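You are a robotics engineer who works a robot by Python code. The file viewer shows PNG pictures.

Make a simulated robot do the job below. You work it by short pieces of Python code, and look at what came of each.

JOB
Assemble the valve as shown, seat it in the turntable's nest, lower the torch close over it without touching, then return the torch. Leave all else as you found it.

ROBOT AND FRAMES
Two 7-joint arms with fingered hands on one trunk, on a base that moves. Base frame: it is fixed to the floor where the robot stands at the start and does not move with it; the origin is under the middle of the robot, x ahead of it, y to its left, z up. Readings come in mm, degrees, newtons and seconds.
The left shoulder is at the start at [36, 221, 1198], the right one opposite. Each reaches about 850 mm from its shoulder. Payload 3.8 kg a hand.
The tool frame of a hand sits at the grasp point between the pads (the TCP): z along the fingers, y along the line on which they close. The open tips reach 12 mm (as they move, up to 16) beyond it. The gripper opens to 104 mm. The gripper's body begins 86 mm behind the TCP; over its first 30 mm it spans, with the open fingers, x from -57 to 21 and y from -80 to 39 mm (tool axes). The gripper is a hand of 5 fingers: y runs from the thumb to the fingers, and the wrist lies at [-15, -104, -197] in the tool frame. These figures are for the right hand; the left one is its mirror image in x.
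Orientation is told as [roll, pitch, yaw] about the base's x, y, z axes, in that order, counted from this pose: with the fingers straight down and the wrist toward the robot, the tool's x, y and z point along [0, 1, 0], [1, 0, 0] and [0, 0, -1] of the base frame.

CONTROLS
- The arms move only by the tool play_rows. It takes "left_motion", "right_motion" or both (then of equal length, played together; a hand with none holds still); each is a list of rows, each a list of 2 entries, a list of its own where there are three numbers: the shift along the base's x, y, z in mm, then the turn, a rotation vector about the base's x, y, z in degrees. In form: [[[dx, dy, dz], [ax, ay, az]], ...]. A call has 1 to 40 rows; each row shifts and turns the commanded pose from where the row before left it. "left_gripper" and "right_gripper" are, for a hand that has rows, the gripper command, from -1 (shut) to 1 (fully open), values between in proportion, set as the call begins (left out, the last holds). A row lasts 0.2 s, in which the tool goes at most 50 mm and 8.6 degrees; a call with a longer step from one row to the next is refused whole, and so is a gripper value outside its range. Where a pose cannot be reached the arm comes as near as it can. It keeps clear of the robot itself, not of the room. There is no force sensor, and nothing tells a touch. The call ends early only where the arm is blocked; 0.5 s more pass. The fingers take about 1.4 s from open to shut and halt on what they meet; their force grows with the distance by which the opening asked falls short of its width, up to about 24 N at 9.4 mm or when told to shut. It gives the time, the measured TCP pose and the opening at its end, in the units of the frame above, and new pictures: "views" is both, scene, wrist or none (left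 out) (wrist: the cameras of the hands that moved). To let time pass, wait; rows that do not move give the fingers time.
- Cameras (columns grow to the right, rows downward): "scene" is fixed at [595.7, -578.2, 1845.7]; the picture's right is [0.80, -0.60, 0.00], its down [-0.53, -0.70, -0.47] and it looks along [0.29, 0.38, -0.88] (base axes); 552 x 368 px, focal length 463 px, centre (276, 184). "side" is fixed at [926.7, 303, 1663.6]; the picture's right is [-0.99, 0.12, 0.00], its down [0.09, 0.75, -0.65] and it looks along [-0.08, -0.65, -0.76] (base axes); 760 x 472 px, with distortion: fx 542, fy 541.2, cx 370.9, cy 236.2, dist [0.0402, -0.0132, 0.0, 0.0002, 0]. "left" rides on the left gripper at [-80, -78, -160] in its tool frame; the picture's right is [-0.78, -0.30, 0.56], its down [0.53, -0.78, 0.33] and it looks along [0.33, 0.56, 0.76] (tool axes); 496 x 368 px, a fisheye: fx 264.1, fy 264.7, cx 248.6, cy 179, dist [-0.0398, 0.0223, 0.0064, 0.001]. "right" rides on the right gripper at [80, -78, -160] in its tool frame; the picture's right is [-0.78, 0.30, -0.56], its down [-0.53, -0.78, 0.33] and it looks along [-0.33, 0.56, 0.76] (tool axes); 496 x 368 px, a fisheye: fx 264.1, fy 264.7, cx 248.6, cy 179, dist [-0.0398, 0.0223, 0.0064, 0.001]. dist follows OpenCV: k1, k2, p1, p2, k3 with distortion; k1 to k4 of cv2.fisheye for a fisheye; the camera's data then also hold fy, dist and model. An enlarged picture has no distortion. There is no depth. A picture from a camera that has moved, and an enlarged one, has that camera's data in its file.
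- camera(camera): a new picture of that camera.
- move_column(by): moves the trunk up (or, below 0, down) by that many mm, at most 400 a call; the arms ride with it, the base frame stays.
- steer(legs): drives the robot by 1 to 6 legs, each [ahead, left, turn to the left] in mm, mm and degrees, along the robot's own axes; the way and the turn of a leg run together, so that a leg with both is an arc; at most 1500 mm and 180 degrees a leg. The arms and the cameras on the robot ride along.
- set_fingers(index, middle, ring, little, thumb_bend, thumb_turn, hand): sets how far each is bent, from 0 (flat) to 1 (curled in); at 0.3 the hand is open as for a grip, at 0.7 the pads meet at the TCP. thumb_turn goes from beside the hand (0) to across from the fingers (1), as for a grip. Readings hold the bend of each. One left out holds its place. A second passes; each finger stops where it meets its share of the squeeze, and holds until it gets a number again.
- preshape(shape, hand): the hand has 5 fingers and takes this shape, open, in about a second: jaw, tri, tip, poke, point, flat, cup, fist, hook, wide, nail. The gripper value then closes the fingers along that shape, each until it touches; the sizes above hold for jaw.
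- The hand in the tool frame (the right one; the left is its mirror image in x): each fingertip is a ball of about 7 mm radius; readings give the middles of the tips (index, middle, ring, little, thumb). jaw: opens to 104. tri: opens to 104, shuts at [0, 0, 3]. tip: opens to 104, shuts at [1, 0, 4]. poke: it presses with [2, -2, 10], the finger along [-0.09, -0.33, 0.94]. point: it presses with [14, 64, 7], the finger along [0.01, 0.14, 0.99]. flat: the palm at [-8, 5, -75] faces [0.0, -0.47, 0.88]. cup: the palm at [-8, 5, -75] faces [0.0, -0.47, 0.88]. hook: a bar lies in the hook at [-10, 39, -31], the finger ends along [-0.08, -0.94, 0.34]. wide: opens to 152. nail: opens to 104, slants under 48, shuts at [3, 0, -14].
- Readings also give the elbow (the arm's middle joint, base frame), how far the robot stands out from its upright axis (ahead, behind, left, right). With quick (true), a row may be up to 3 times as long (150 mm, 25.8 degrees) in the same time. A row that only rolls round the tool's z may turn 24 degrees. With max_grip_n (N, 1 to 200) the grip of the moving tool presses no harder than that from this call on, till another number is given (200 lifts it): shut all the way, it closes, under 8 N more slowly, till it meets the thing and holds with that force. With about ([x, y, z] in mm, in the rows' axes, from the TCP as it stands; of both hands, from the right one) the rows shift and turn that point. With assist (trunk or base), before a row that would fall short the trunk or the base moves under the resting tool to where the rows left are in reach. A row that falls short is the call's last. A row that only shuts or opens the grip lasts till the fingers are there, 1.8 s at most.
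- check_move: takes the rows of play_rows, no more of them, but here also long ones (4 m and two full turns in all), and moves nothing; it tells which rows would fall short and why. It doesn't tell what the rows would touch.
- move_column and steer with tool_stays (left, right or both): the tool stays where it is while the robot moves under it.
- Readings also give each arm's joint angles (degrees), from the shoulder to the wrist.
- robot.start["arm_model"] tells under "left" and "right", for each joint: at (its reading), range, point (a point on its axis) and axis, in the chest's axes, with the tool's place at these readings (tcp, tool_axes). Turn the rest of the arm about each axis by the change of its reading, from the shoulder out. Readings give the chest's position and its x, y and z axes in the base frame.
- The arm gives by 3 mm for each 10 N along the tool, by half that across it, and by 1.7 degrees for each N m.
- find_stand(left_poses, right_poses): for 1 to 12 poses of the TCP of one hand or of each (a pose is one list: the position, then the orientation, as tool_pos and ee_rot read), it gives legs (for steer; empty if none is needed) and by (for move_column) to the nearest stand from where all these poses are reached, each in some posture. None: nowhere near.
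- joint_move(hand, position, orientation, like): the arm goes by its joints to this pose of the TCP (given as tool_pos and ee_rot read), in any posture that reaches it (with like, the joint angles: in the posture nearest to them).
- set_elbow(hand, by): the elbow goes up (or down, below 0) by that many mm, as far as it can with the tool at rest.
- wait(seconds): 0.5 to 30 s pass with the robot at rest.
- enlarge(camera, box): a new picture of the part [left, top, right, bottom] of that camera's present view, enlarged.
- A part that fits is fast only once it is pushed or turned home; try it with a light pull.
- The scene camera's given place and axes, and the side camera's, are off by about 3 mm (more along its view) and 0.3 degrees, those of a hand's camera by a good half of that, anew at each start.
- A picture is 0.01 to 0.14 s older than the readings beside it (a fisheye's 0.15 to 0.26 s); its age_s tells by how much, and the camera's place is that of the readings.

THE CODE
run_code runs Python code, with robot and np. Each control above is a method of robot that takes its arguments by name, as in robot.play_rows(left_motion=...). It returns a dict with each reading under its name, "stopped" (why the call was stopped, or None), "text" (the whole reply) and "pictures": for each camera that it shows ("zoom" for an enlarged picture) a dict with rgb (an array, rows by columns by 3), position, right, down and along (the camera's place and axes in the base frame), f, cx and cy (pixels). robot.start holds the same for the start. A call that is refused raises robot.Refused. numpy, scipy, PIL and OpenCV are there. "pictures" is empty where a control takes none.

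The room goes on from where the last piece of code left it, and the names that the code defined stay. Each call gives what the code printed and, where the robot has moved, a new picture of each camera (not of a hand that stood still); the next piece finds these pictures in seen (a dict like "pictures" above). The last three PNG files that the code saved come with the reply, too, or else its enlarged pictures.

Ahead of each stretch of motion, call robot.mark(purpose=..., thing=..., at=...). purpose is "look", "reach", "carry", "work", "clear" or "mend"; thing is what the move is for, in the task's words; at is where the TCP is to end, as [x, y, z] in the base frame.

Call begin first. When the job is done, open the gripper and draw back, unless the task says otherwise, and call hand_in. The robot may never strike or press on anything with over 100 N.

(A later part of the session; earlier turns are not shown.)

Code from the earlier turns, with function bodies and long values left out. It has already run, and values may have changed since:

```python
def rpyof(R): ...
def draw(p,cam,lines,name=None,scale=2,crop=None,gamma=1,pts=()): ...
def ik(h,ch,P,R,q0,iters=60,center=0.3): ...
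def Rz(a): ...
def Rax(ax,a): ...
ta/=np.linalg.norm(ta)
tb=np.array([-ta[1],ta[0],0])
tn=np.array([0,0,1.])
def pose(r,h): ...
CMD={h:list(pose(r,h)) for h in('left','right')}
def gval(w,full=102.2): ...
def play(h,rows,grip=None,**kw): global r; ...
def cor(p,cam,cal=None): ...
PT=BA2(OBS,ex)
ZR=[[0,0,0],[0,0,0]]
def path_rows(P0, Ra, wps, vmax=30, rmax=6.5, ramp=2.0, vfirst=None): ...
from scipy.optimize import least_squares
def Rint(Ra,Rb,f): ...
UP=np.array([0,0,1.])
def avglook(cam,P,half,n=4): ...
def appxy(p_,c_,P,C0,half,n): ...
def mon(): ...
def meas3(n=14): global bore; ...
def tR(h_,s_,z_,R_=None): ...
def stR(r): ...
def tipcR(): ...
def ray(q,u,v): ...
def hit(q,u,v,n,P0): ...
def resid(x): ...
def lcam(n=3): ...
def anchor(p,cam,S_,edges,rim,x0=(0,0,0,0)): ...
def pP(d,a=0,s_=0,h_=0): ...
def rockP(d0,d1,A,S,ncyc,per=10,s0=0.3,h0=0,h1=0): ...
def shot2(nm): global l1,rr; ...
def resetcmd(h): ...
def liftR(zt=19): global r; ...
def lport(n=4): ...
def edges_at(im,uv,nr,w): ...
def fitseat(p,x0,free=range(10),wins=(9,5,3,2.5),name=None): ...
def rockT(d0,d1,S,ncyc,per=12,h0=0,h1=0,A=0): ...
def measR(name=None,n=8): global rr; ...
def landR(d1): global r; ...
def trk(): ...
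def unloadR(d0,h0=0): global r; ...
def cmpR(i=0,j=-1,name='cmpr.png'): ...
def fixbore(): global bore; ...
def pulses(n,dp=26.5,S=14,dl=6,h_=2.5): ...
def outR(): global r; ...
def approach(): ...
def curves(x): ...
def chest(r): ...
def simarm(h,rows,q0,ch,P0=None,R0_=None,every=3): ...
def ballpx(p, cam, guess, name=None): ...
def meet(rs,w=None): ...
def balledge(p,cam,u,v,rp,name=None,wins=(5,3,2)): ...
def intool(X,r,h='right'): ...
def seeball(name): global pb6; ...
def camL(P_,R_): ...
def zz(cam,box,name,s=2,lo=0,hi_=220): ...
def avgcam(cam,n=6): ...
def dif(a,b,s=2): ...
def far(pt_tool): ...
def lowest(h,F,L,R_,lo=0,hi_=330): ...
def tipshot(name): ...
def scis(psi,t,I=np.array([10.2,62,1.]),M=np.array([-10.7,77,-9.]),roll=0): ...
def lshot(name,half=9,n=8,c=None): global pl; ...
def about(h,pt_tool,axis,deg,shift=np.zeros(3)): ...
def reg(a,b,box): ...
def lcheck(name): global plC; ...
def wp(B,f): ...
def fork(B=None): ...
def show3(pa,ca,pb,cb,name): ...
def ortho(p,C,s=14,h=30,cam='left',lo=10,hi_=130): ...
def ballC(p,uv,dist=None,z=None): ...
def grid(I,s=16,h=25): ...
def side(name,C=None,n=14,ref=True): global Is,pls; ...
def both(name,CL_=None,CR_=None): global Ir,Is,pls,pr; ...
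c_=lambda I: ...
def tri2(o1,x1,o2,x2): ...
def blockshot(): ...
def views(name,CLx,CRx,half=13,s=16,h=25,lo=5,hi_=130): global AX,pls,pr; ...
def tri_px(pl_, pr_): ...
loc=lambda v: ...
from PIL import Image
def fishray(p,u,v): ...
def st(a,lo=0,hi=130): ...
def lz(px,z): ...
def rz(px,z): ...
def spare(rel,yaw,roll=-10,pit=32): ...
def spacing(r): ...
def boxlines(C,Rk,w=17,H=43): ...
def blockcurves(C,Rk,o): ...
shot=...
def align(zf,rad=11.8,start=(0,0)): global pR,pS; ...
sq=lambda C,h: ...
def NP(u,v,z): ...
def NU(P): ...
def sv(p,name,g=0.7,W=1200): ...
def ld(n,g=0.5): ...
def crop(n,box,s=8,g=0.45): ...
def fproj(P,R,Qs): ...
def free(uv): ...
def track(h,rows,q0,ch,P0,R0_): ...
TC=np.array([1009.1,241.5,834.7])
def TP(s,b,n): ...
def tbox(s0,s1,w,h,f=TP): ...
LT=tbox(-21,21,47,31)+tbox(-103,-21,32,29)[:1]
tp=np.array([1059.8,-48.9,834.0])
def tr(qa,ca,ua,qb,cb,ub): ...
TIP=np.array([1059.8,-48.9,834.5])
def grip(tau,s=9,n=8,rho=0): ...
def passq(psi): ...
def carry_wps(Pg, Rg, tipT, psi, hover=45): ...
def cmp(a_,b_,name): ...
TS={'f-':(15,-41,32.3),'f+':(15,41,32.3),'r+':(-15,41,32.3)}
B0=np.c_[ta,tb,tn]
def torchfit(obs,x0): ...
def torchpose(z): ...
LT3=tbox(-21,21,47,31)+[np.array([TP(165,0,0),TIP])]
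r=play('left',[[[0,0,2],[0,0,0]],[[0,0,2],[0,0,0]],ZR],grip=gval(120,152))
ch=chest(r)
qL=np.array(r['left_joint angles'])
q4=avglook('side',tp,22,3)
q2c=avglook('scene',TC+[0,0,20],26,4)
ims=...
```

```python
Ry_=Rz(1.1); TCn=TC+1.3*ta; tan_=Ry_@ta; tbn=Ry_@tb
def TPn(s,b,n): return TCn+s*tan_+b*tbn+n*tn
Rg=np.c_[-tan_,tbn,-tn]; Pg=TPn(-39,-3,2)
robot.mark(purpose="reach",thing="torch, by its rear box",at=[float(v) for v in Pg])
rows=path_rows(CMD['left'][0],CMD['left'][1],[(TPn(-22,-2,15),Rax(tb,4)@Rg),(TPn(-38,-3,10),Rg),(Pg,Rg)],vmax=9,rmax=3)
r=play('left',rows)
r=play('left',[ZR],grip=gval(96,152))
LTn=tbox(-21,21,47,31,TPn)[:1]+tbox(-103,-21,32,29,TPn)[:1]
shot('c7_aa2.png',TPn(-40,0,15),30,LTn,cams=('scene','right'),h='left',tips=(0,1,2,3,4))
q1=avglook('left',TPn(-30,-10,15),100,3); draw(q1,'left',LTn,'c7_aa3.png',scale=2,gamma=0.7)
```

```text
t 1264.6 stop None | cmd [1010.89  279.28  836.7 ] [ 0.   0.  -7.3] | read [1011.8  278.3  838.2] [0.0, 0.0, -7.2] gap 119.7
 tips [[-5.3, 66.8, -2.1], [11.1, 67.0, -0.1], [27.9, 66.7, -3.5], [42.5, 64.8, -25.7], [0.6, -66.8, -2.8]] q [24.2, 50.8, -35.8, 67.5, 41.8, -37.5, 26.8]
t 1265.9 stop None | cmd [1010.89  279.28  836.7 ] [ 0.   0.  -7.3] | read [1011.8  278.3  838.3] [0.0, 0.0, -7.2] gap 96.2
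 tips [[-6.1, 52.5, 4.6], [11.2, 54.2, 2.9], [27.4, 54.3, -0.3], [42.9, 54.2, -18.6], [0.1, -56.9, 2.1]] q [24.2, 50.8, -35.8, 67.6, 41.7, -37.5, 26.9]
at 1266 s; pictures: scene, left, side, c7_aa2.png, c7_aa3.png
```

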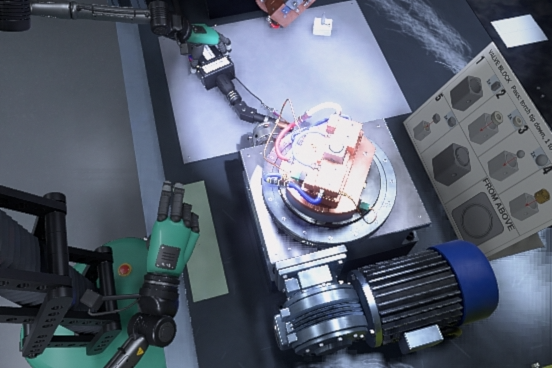

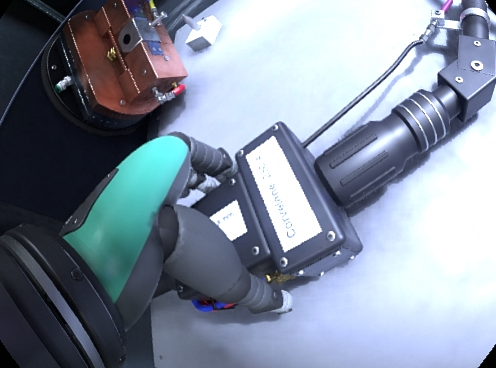

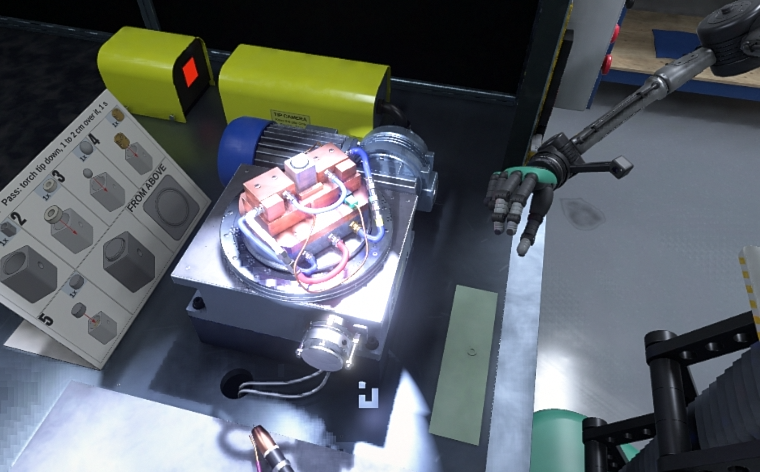

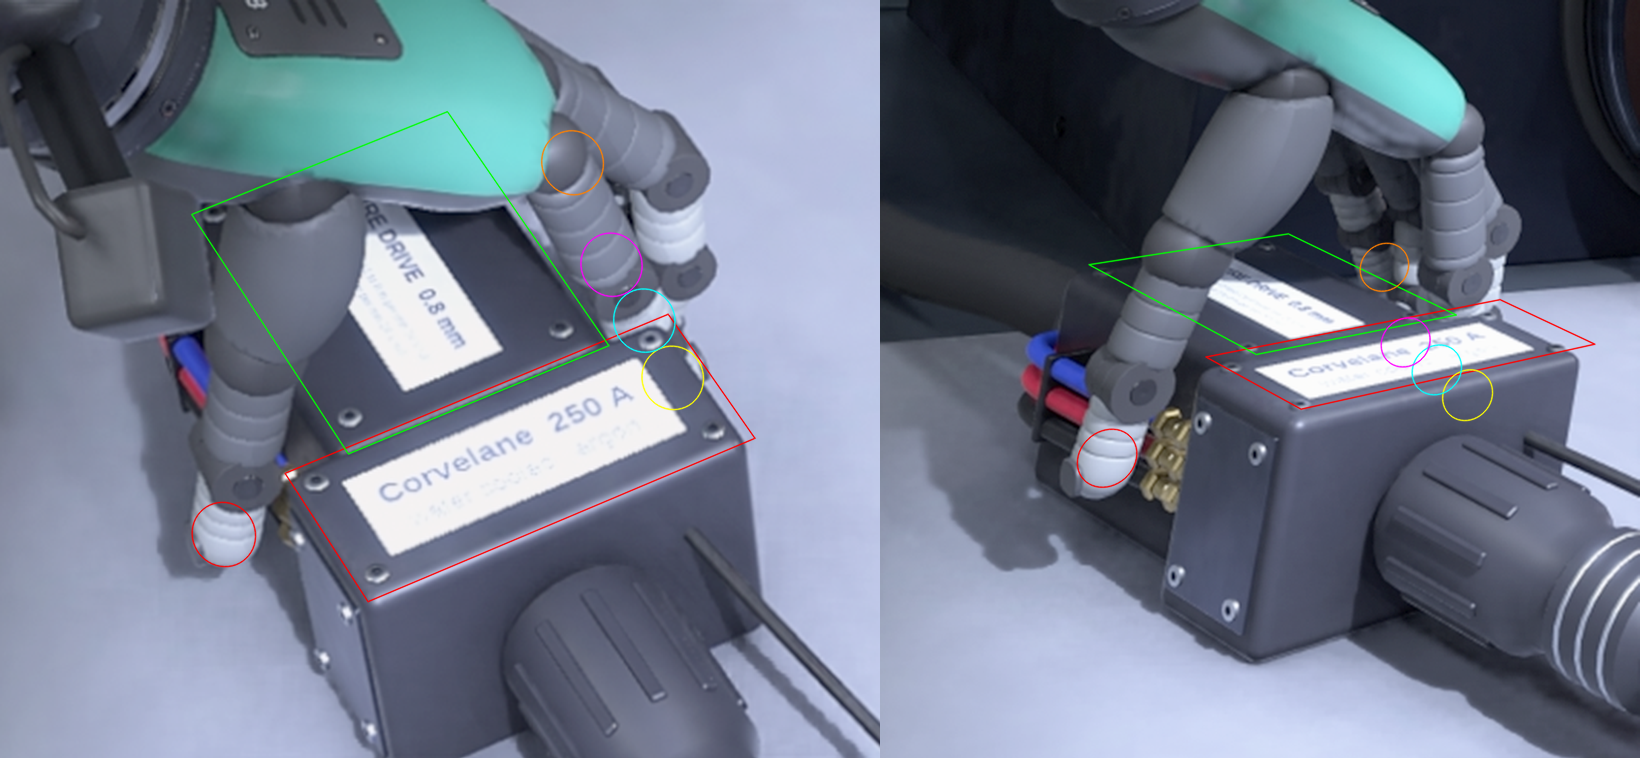

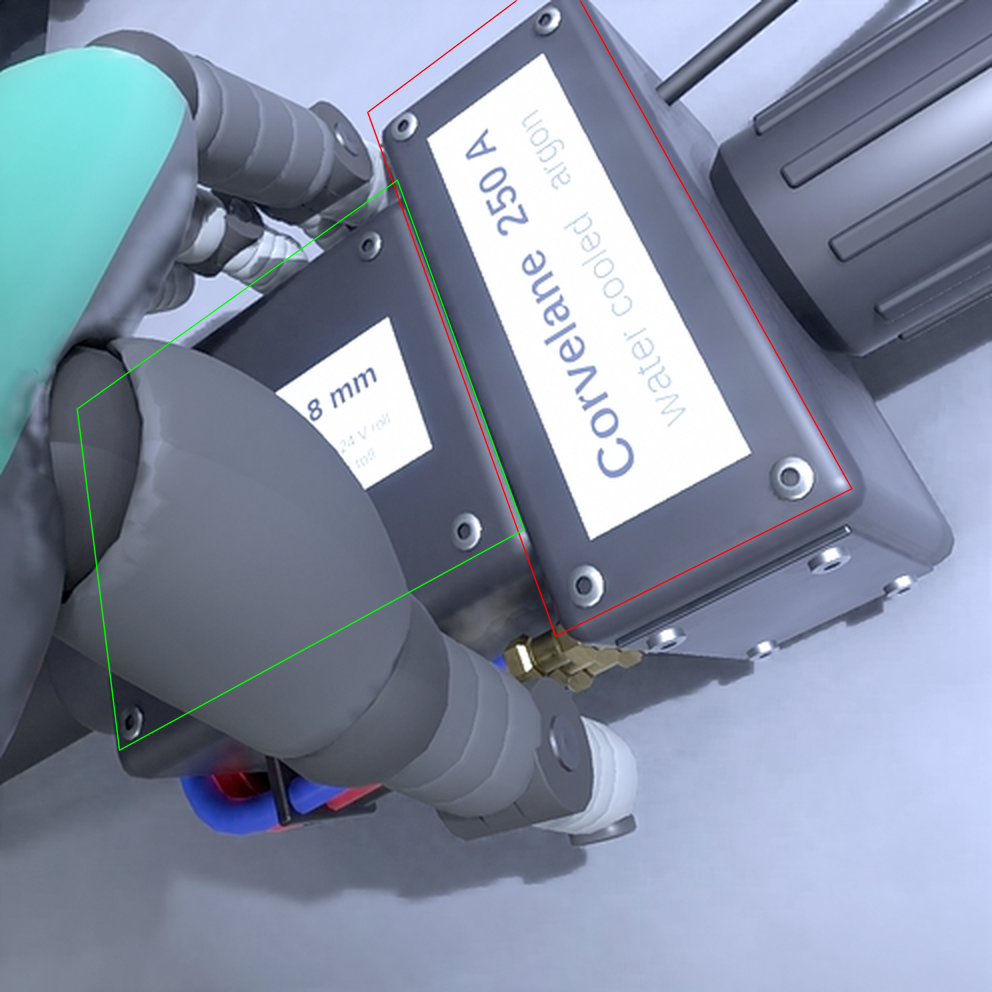

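```python
Pg=TPn(-42,-4.5,1.5)
r=play('left',[[(Pg-CMD['left'][0]).tolist(),[0,0,0]]])
r=play('left',[ZR]*6,grip=-1,max_grip_n=200); print(r['left_bend'])
shot('c7_aa4.png',TPn(-40,0,15),30,LTn,cams=('scene','right'),h='left',tips=(0,1,2,3,4))
q1=avglook('left',TPn(-30,-10,15),100,3); draw(q1,'left',LTn,'c7_aa5.png',scale=2,gamma=0.7)
qb0=robot.camera(camera='left')['pictures']['left']
```

```text
t 1266.6 stop None | cmd [1009.78  282.45  836.2 ] [ 0.   0.  -7.3] | read [1011.7  281.8  836.6] [0.0, 0.0, -7.2] gap 96.4
 tips [[-6.1, 52.5, 4.6], [11.2, 54.2, 2.9], [27.4, 54.3, -0.3], [42.8, 53.8, -16.9], [0.2, -56.4, 3.1]] q [23.9, 51.1, -35.7, 67.6, 42.1, -37.2, 26.6]
t 1268.9 stop None | cmd [1009.78  282.45  836.2 ] [ 0.   0.  -7.3] | read [1010.1  283.   836.6] [0.1, 0.2, -7.5] gap 77.5
 tips [[-6.1, 43.8, 6.0], [11.4, 41.2, 3.3], [28.8, 41.9, 0.2], [43.3, 44.6, -12.7], [-1.0, -44.9, 2.8]] q [23.9, 51.2, -35.8, 67.6, 42.5, -37.3, 26.1]
[0.41, 0.44, 0.44, 0.43, 0.42, 0.99]
at 1269 s; pictures: scene, left, side, c7_aa4.png, c7_aa5.png
```

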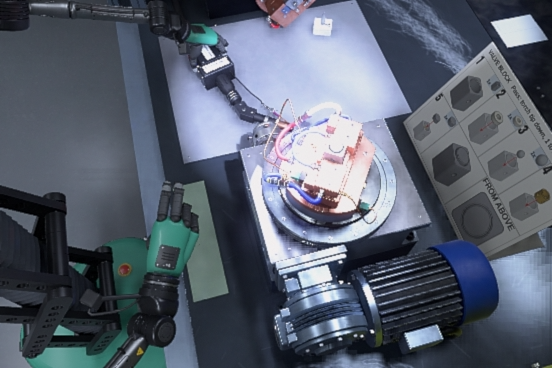

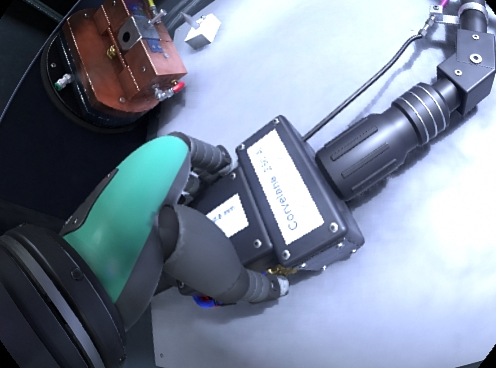

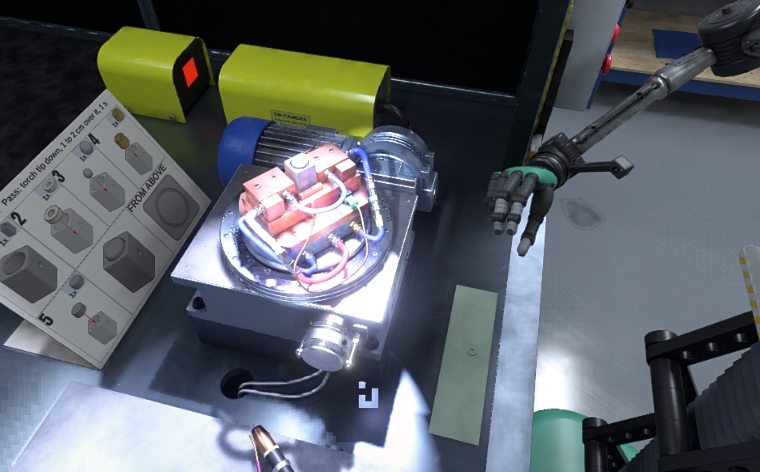

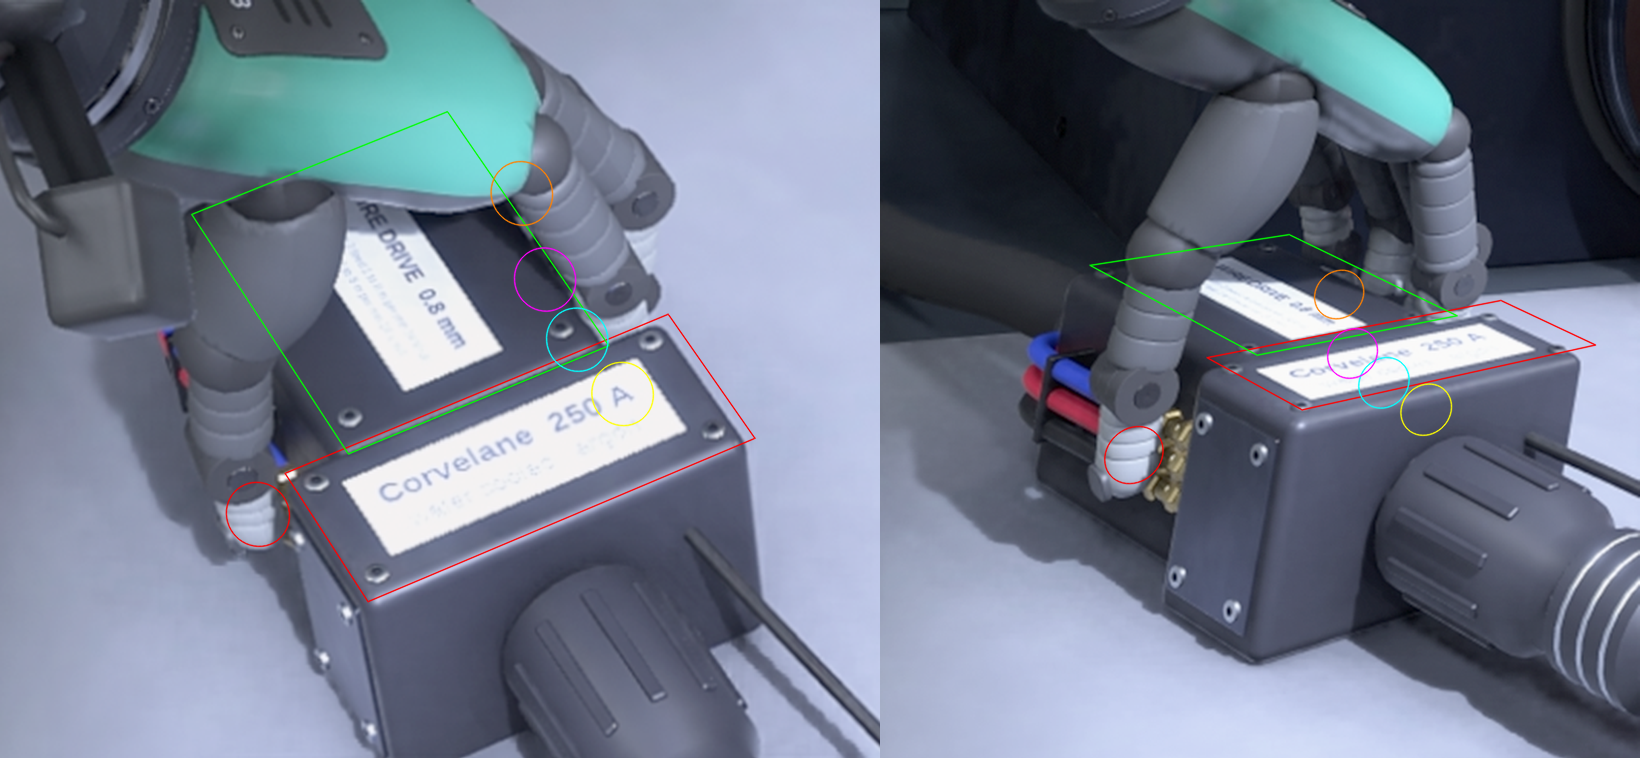

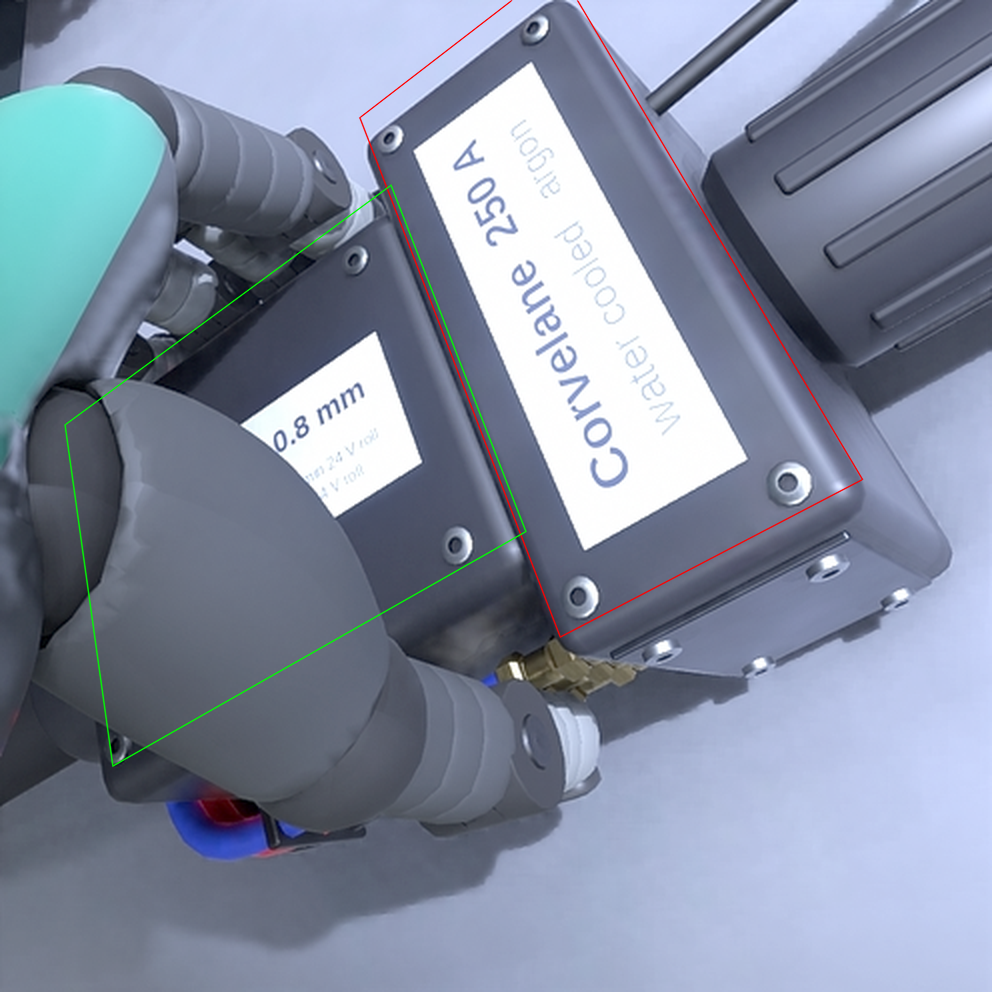

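```python
robot.mark(purpose="carry",thing="torch, tip down over the valve",at=[860,-362,1478])
r=play('left',[[[0,0,2],[0,0,0]],[[0,0,4],[0,0,0]],[[0,0,5],[0,0,0]],[[0,0,5],[0,0,0]],[[0,0,4],[0,0,0]],[[0,0,2],[0,0,0]]]); print(r['left_bend'])
shot('c7_ab1.png',TC+70*ta+[0,0,20],66,LT3,cams=('scene','right'),h='left',tips=())
qb1=robot.camera(camera='left')['pictures']['left']; cmp(qb0,qb1,'c7_ab2.png')
```

```text
t 1270.6 stop None | cmd [1009.78  282.45  858.2 ] [ 0.   0.  -7.3] | read [1013.7  284.1  861.2] [-0.1, 0.1, -7.2] gap 65.9
 tips [[-6.0, 41.9, 5.5], [10.7, 41.5, 4.3], [28.8, 41.9, 0.2], [42.0, 39.7, -11.5], [-0.7, -35.3, 3.8]] q [23.6, 53.8, -34.5, 71.8, 43.0, -40.2, 27.5]
[0.42, 0.43, 0.44, 0.46, 0.51, 0.99]
at 1271 s; pictures: scene, left, side, c7_ab1.png, c7_ab2.png
```

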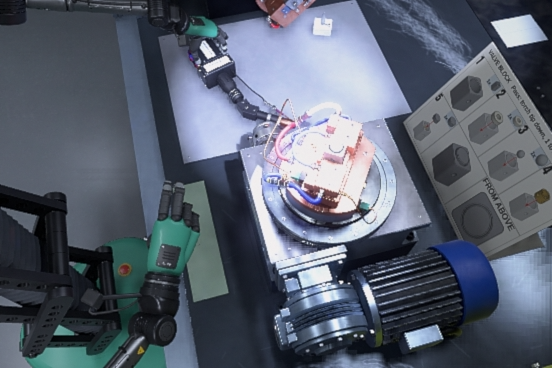

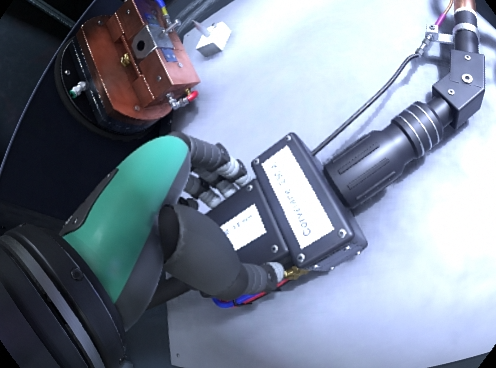

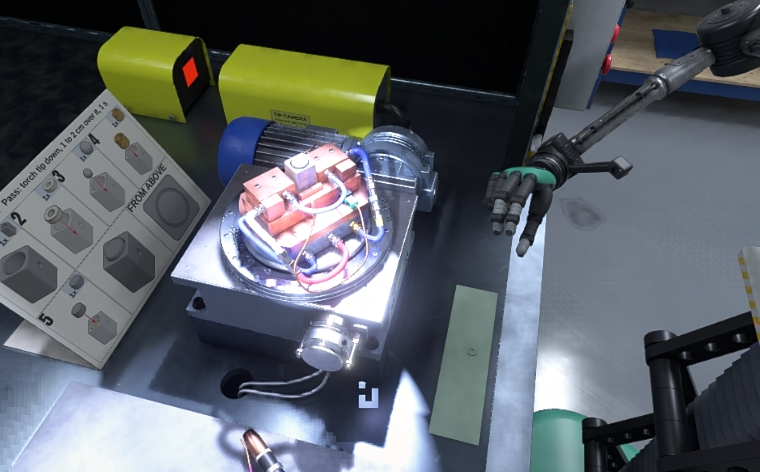

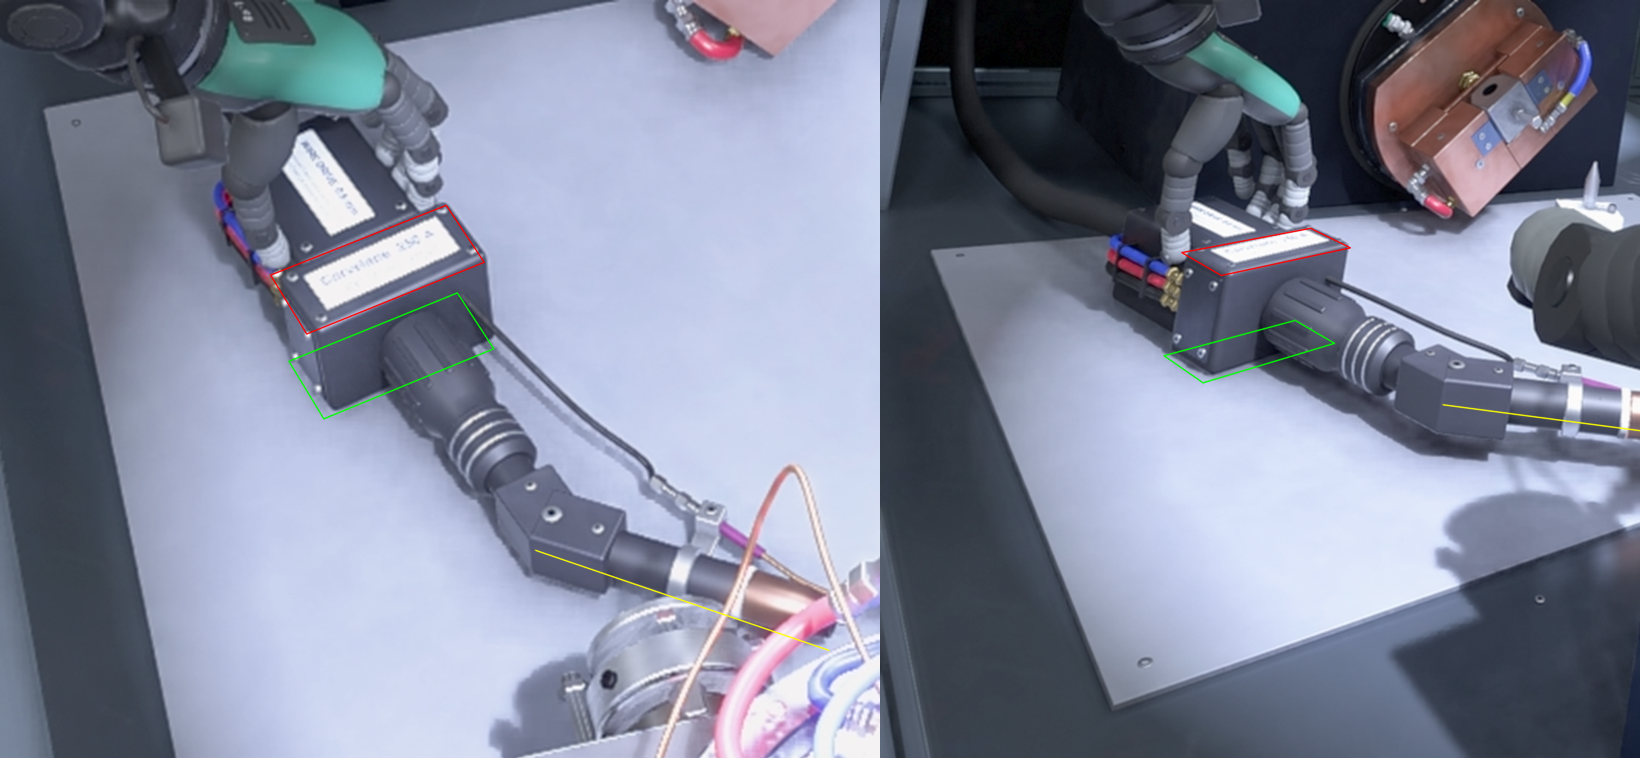

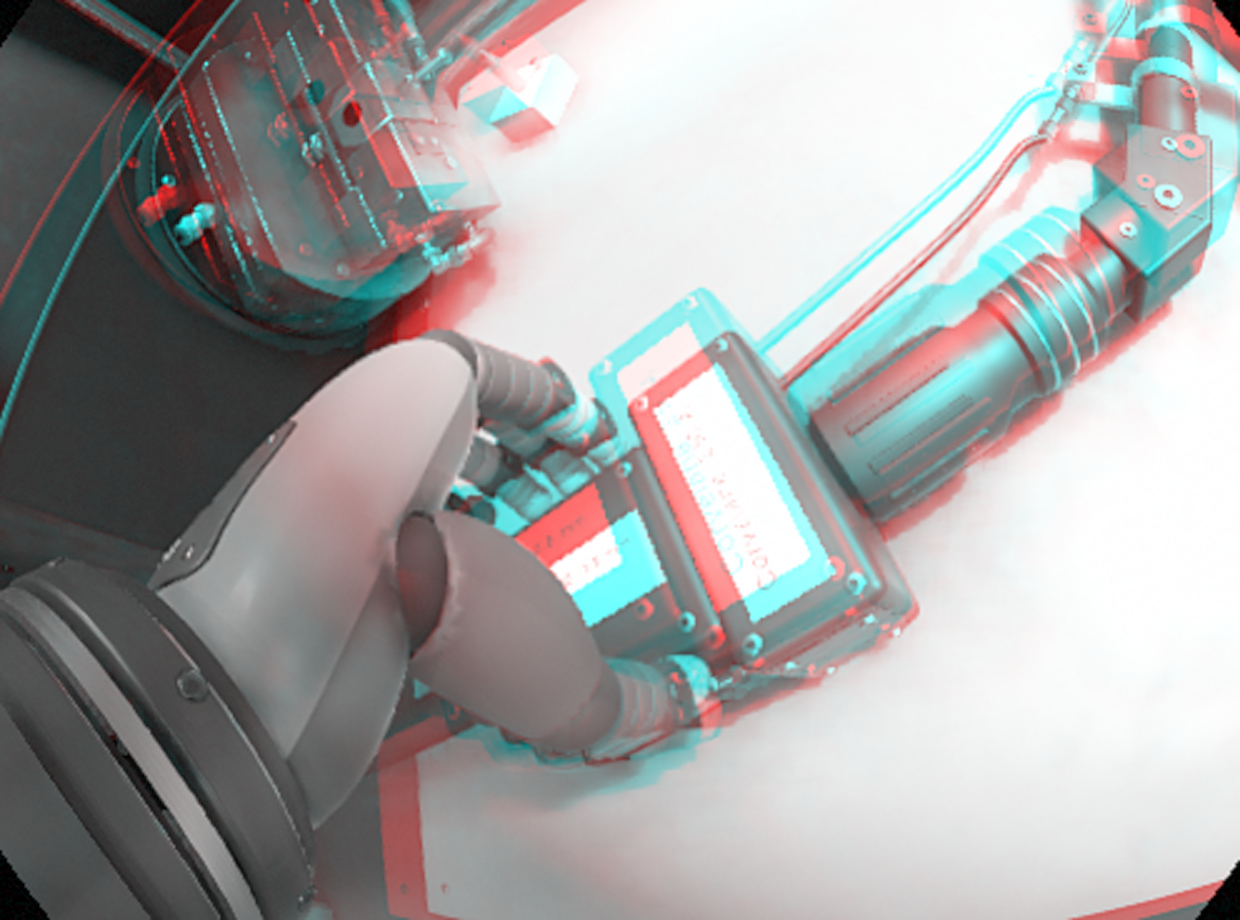

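```python
q3b=avglook('right',TPn(-40,-30,5),20,6); q2c=avglook('scene',TPn(-45,0,20),26,4); q4=avglook('side',tp,22,3)
sv(q3b,'c7_ac1.png',0.55,1240); sv(q2c,'c7_ac2.png',0.6,1300); draw(q4,'side',[],'c7_ac3.png',scale=1,pts=[TIP])
print(r['text'])
```

```text
clock: 1270.6
left_tool_pos: [1013.7, 284.1, 861.2]
left_ee_rot: [-0.1, 0.1, -7.2]
left_finger_gap: 65.9
left_shape: wide
left_bend: [0.42, 0.43, 0.44, 0.46, 0.51, 0.99]
left_fingertips: [[-6.0, 41.9, 5.5], [10.7, 41.5, 4.3], [28.8, 41.9, 0.2], [42.0, 39.7, -11.5], [-0.7, -35.3, 3.8]]
left_joint angles: [23.6, 53.8, -34.5, 71.8, 43.0, -40.2, 27.5]
left_elbow: [617.8, 419.9, 1160.5]
right_tool_pos: [666.7, -163.3, 1087.3]
right_ee_rot: [45.8, -56.7, 9.2]
right_finger_gap: 52.8
right_shape: tri
right_bend: [0.49, 0.49, 0.95, 0.96, 0.49, 1.0]
right_fingertips: [[9.3, 34.0, 3.8], [-7.8, 34.6, 3.9], [-25.2, -7.6, -55.3], [-36.2, -7.6, -61.8], [-0.6, -35.6, 3.1]]
right_joint angles: [19.0, 68.8, -55.5, 113.7, 19.5, 39.3, 56.8]
right_elbow: [243.7, -433.4, 1207.0]
left joints allow a turn about the tool's z of: [60.0, -100.0]
trunk travel left (down, up): [-394.0, 63.0]
robot x, y, heading: [355.4, 46.9, -21.3]
stands out: [595.0, 353.0, 528.0, 558.0]
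chest position: [329.8, 52.8, 1321.8]
chest axes: [[0.932, -0.3623, -0.0126], [0.3623, 0.9321, -0.0008], [0.012, -0.0039, 0.9999]]
at 1271 s; pictures: c7_ac1.png, c7_ac2.png, c7_ac3.png
```

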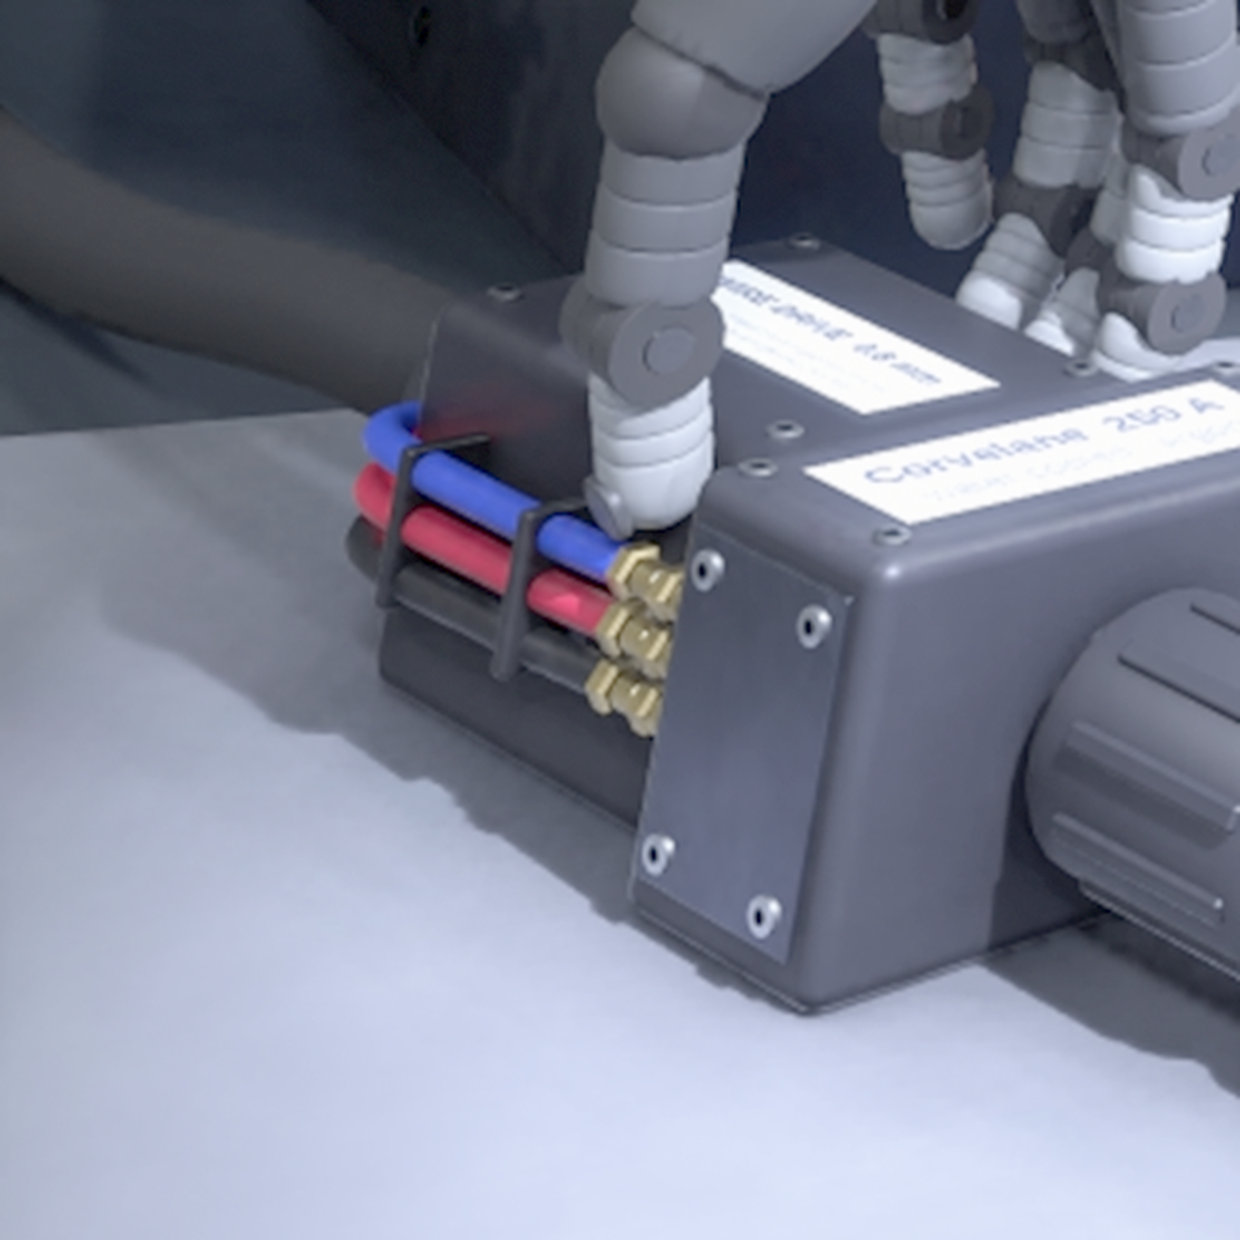

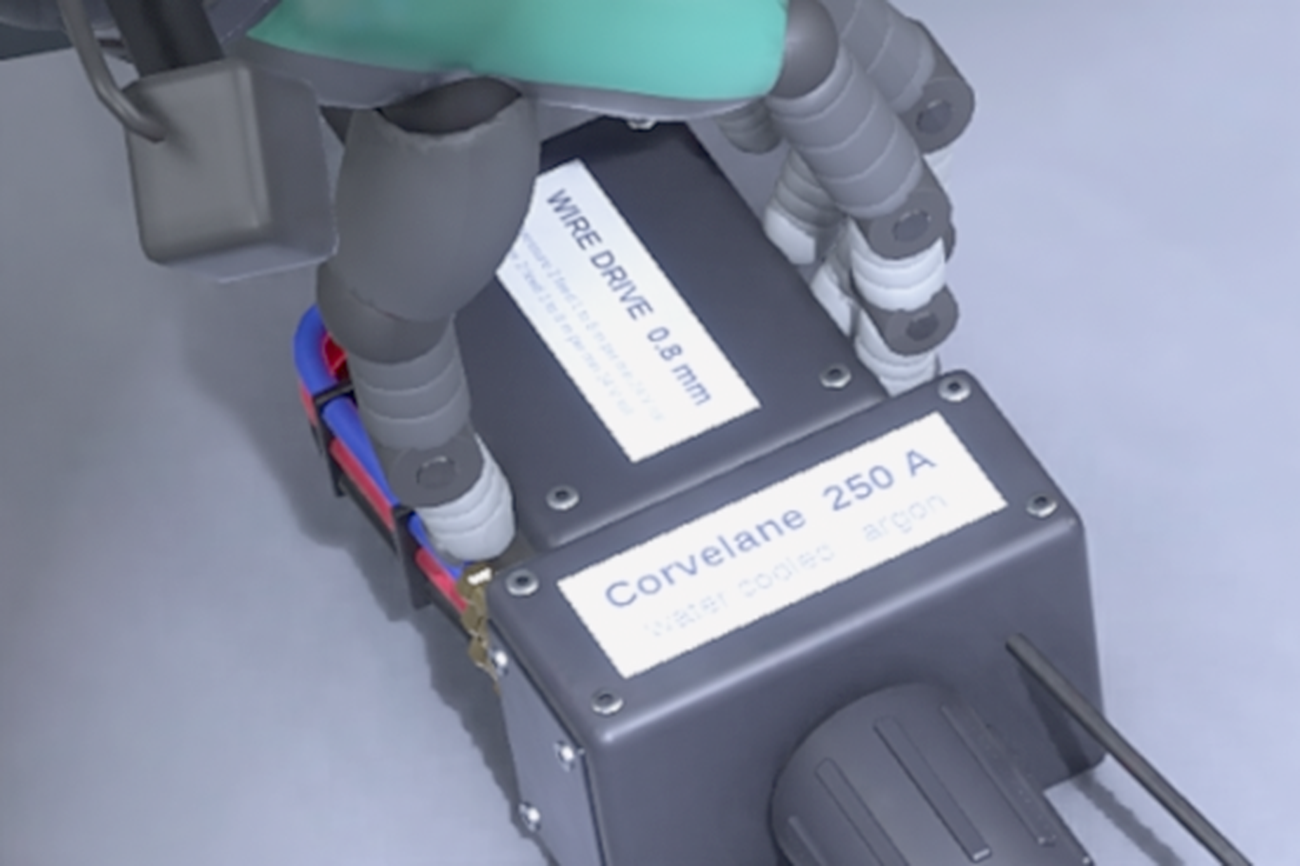

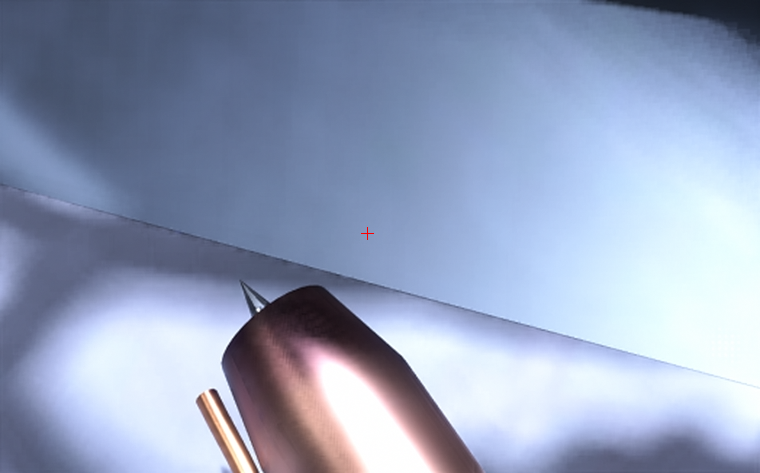

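```python
TS.update({'r-':(-15,-41,32.3),'b-':(-103.5,-26,30.4),'b+':(-103.5,26,30.4)})
print('b3,b4 in torch frame',[np.round(B0.T@(PT[k]-TC),1) for k in('b3','b4')])
TS['b-']=tuple(B0.T@(PT['b3']-TC)); TS['b+']=tuple(B0.T@(PT['b4']-TC))
k1=552/1300; k2=496/1240
obs=[(q2c,'scene',np.array((605,701))*k1,TS['f-']),(q2c,'scene',np.array((1041,504))*k1,TS['f+']),(q2c,'scene',np.array((953,388))*k1,TS['r+']),(q2c,'scene',np.array((521,582))*k1,TS['r-']),
     (q4,'side',np.array((240,279)),(279.9,92.6,-0.2))]
z,e=torchfit(obs,np.zeros(6)); print('scene+side',np.round(z,1),round(e,2))
obs2=obs+[(q3b,'right',np.array((891,537))*k2,TS['f-']),(q3b,'right',np.array((757,467))*k2,TS['r-']),(q3b,'right',np.array((505,291))*k2,TS['b-']),(q3b,'right',np.array((804,241))*k2,TS['b+'])]
z,e=torchfit(obs2,np.zeros(6)); print('with right',np.round(z,1),round(e,2))
Ct,Rt=torchpose(z); P_,R_=pose(r,'left')
for f in r['left_fingertips']: print(np.round(B0.T@Rt.T@(P_+R_@np.array(f)-Ct),1))
```

```text
b3,b4 in torch frame [array([-99.7, -26.3,  30.5]), array([-99.6,  25.4,  30.6])]
scene+side [-0.7  2.6  1.5 -0.2  0.7  3.1] 0.06
with right [-1.2  2.4  1.1 -0.3  0.4  3.1] 0.72
[-34.5  39.8  19.8]
[-51.2  40.   20.9]
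[-69.3  41.   24.9]
[-82.7  39.2  36.4]
[-42.4 -37.2  21.3]
at 1271 s; pictures: none, as the robot has not moved
```

```python
robot.mark(purpose="mend",thing="torch: the thumb slid off the hoses; grip the front box at its balance point",at=[1012,246,845])
r=play('left',[[[0,0,-2],[0,0,0]],[[0,0,-1],[0,0,0]],ZR],grip=gval(122,152))
q2c=avglook('scene',TPn(-25,0,20),26,4); q4=avglook('side',tp,22,3)
sv(q2c,'c7_ad1.png',0.6,1300); draw(q4,'side',[],'c7_ad2.png',scale=1,pts=[TIP]); print(r['chest axes'])
```

```text
t 1272.1 stop None | cmd [1009.78  282.45  855.2 ] [ 0.   0.  -7.3] | read [1011.3  282.4  856.9] [0.0, 0.0, -7.2] gap 86.5
 tips [[-4.8, 51.8, 4.7], [10.6, 50.6, 6.0], [28.1, 49.5, -0.5], [40.7, 44.5, -12.6], [-0.7, -47.1, 2.3]] q [23.6, 53.1, -34.7, 70.9, 42.7, -39.6, 27.4]
[[0.9319, -0.3625, -0.0119], [0.3625, 0.932, 0.0], [0.0111, -0.0044, 0.9999]]
at 1272 s; pictures: scene, left, side, c7_ad1.png, c7_ad2.png
```

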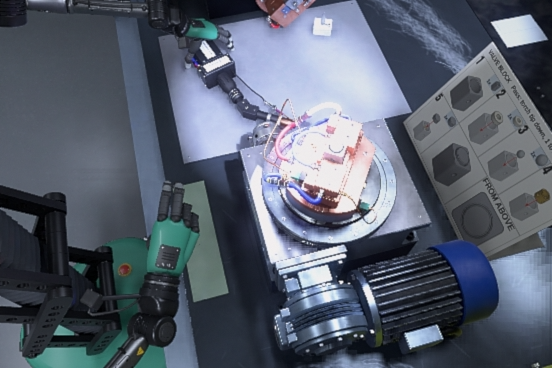

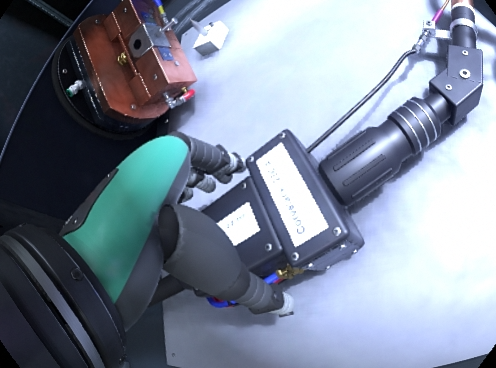

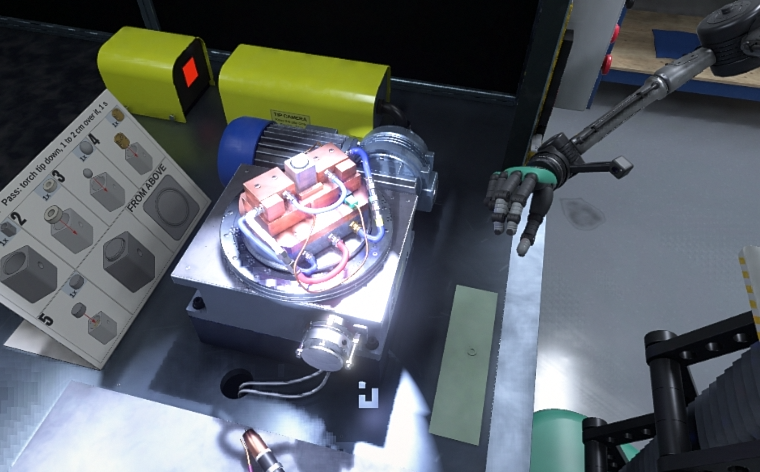

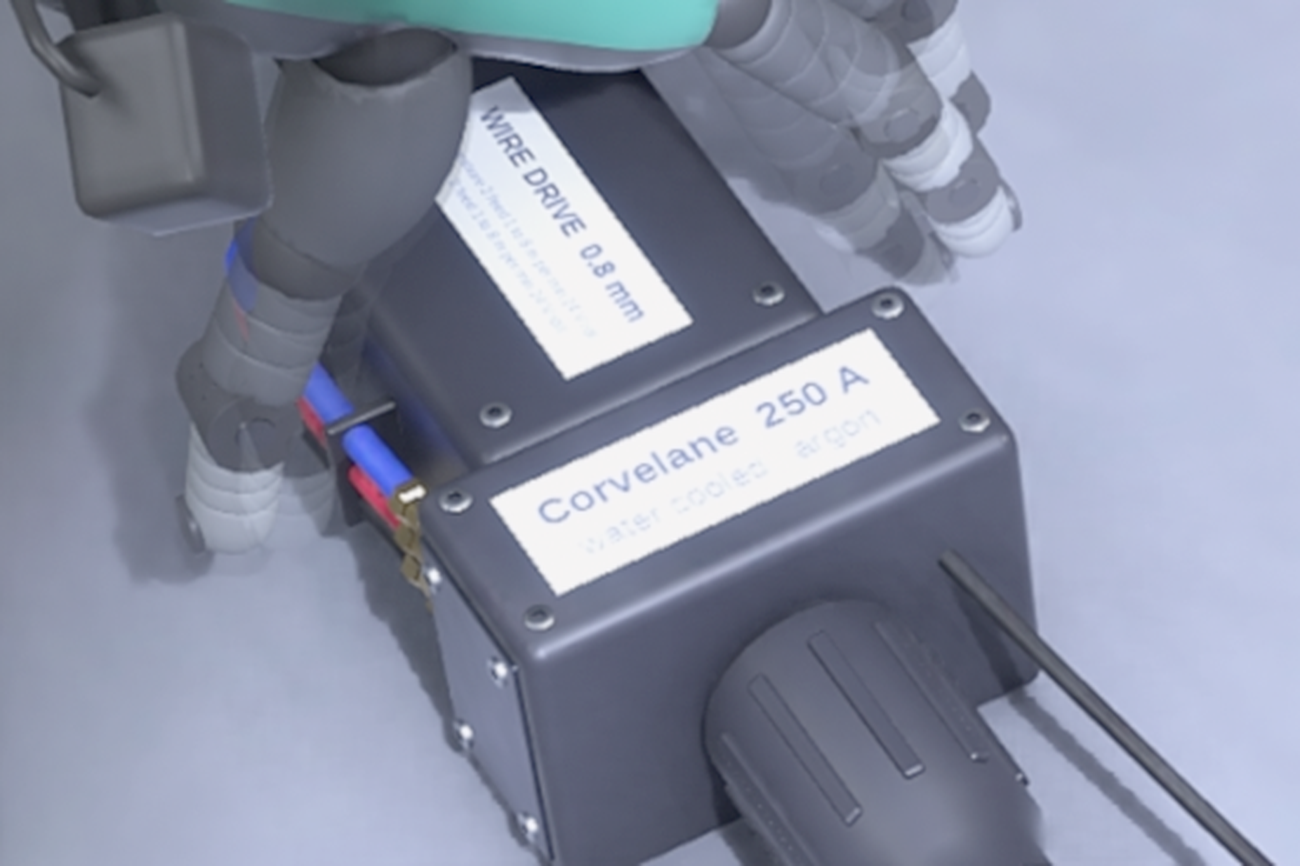

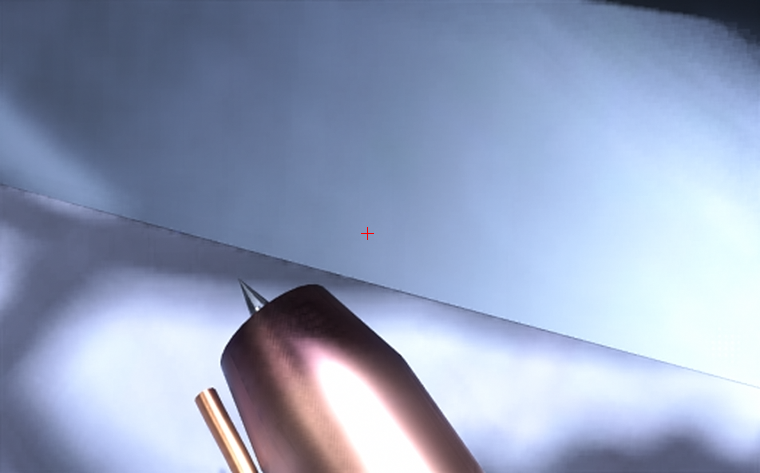

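```python
obs=[(q2c,'scene',np.array((538,617))*k1,TS['f-']),(q2c,'scene',np.array((973,420))*k1,TS['f+']),(q2c,'scene',np.array((887,305))*k1,TS['r+']),(q2c,'scene',np.array((455,499))*k1,TS['r-']),
     (q4,'side',np.array((239,278)),(279.9,92.6,-0.2))]
z,e=torchfit(obs,np.zeros(6)); print(np.round(z,1),round(e,2))
for q,c,uv,m in obs:
    X=hit(cor(q,c),uv[0],uv[1],UP,TC+[0,0,m[2]]); print(np.round(B0.T@(X-TC),1),m)
def flatfit(obs):
    def res(x):
        Rr=Rz(x[2]); return np.concatenate([(B0.T@(hit(cor(q,c),uv[0],uv[1],UP,TC+[0,0,m[2]])-TC)-Rr@np.array(m))[:2]-x[:2] for q,c,uv,m in obs])
    s=least_squares(res,np.zeros(3)); return s.x,np.abs(s.fun).max()
xf,e=flatfit(obs); print(xf,e)
TCn=TC+xf[0]*ta+xf[1]*tb; tan_=Rz(xf[2])@ta; tbn=Rz(xf[2])@tb
R0g=np.c_[-tan_,tbn,-tn]; Rg=Rax(tbn,-8)@Rax(tan_,8)@R0g; Pg=TPn(-4.5,0,10)-[1.0,0,0]
for nm,f in zip(('index','middle','ring','little','thumb'),([-6,54,3.3],[11,54,3.7],[27.5,39,0.2],[43,40,-12],[0,-55,2.2])):
    d=TPn(-4.5,0,10)+Rg@np.array(f)-TCn; print(nm,np.round([d@tan_,d@tbn,d[2]],1))
print(rpyof(Rg))
```

```text
[-1.8  3.3 -0.2  0.1  0.1  2.9] 0.08
[ 15.6 -37.   32.3] (15, -41, 32.3)
[11.3 44.8 32.3] (15, 41, 32.3)
[-18.8  43.4  32.3] (-15, 41, 32.3)
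[-14.3 -38.5  32.3] (-15, -41, 32.3)
[272.9 110.   -0.2] (279.9, 92.6, -0.2)
[-1.61  3.14  2.97] 0.17578206206289915
index [ 0.9 53.9 15. ]
middle [-15.9  54.   12.3]
ring [-32.5  38.6  11.4]
little [-49.5  37.9  21.3]
thumb [ -3.1 -54.2   0.3]
[-8.08 -7.92 -4.31]
at 1272 s; pictures: none, as the robot has not moved
```

```python
rows=path_rows(CMD['left'][0],CMD['left'][1],[(TPn(-20,0,20),Rint(CMD['left'][1],Rg,0.7)),(Pg,Rg)],vmax=9,rmax=3)
r=play('left',rows)
r=play('left',[ZR],grip=gval(103,152))
LTn=tbox(-21,21,47,31,TPn)[:1]+tbox(-103,-21,32,29,TPn)[:1]
shot('c7_ae1.png',TPn(-10,0,15),28,LTn,cams=('scene','right'),h='left',tips=(0,1,2,3,4))
q1=avglook('left',TPn(-5,-10,15),100,3); draw(q1,'left',LTn,'c7_ae2.png',scale=2,gamma=0.7)
```

```text
t 1274.2 stop None | cmd [1011.87  247.11  844.7 ] [-8.08 -7.92 -4.31] | read [1014.1  245.2  846.4] [-7.8, -7.8, -4.3] gap 121.1
 tips [[-5.6, 67.7, -2.1], [11.1, 68.8, -1.6], [28.5, 69.4, -4.3], [42.5, 63.3, -23.7], [-0.2, -68.1, -3.1]] q [17.4, 49.5, -30.2, 72.9, 34.4, -29.6, 37.8]
t 1275.7 stop None | cmd [1011.87  247.11  844.7 ] [-8.08 -7.92 -4.31] | read [1013.1  246.8  847.7] [-7.9, -8.3, -4.3] gap 100.1
 tips [[-6.6, 59.9, 1.5], [10.8, 54.2, 3.6], [25.7, 51.2, 0.3], [43.1, 50.8, -16.4], [0.3, -60.7, 1.3]] q [17.1, 49.6, -30.0, 73.2, 34.0, -29.4, 38.2]
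at 1276 s; pictures: scene, left, side, c7_ae1.png, c7_ae2.png
```

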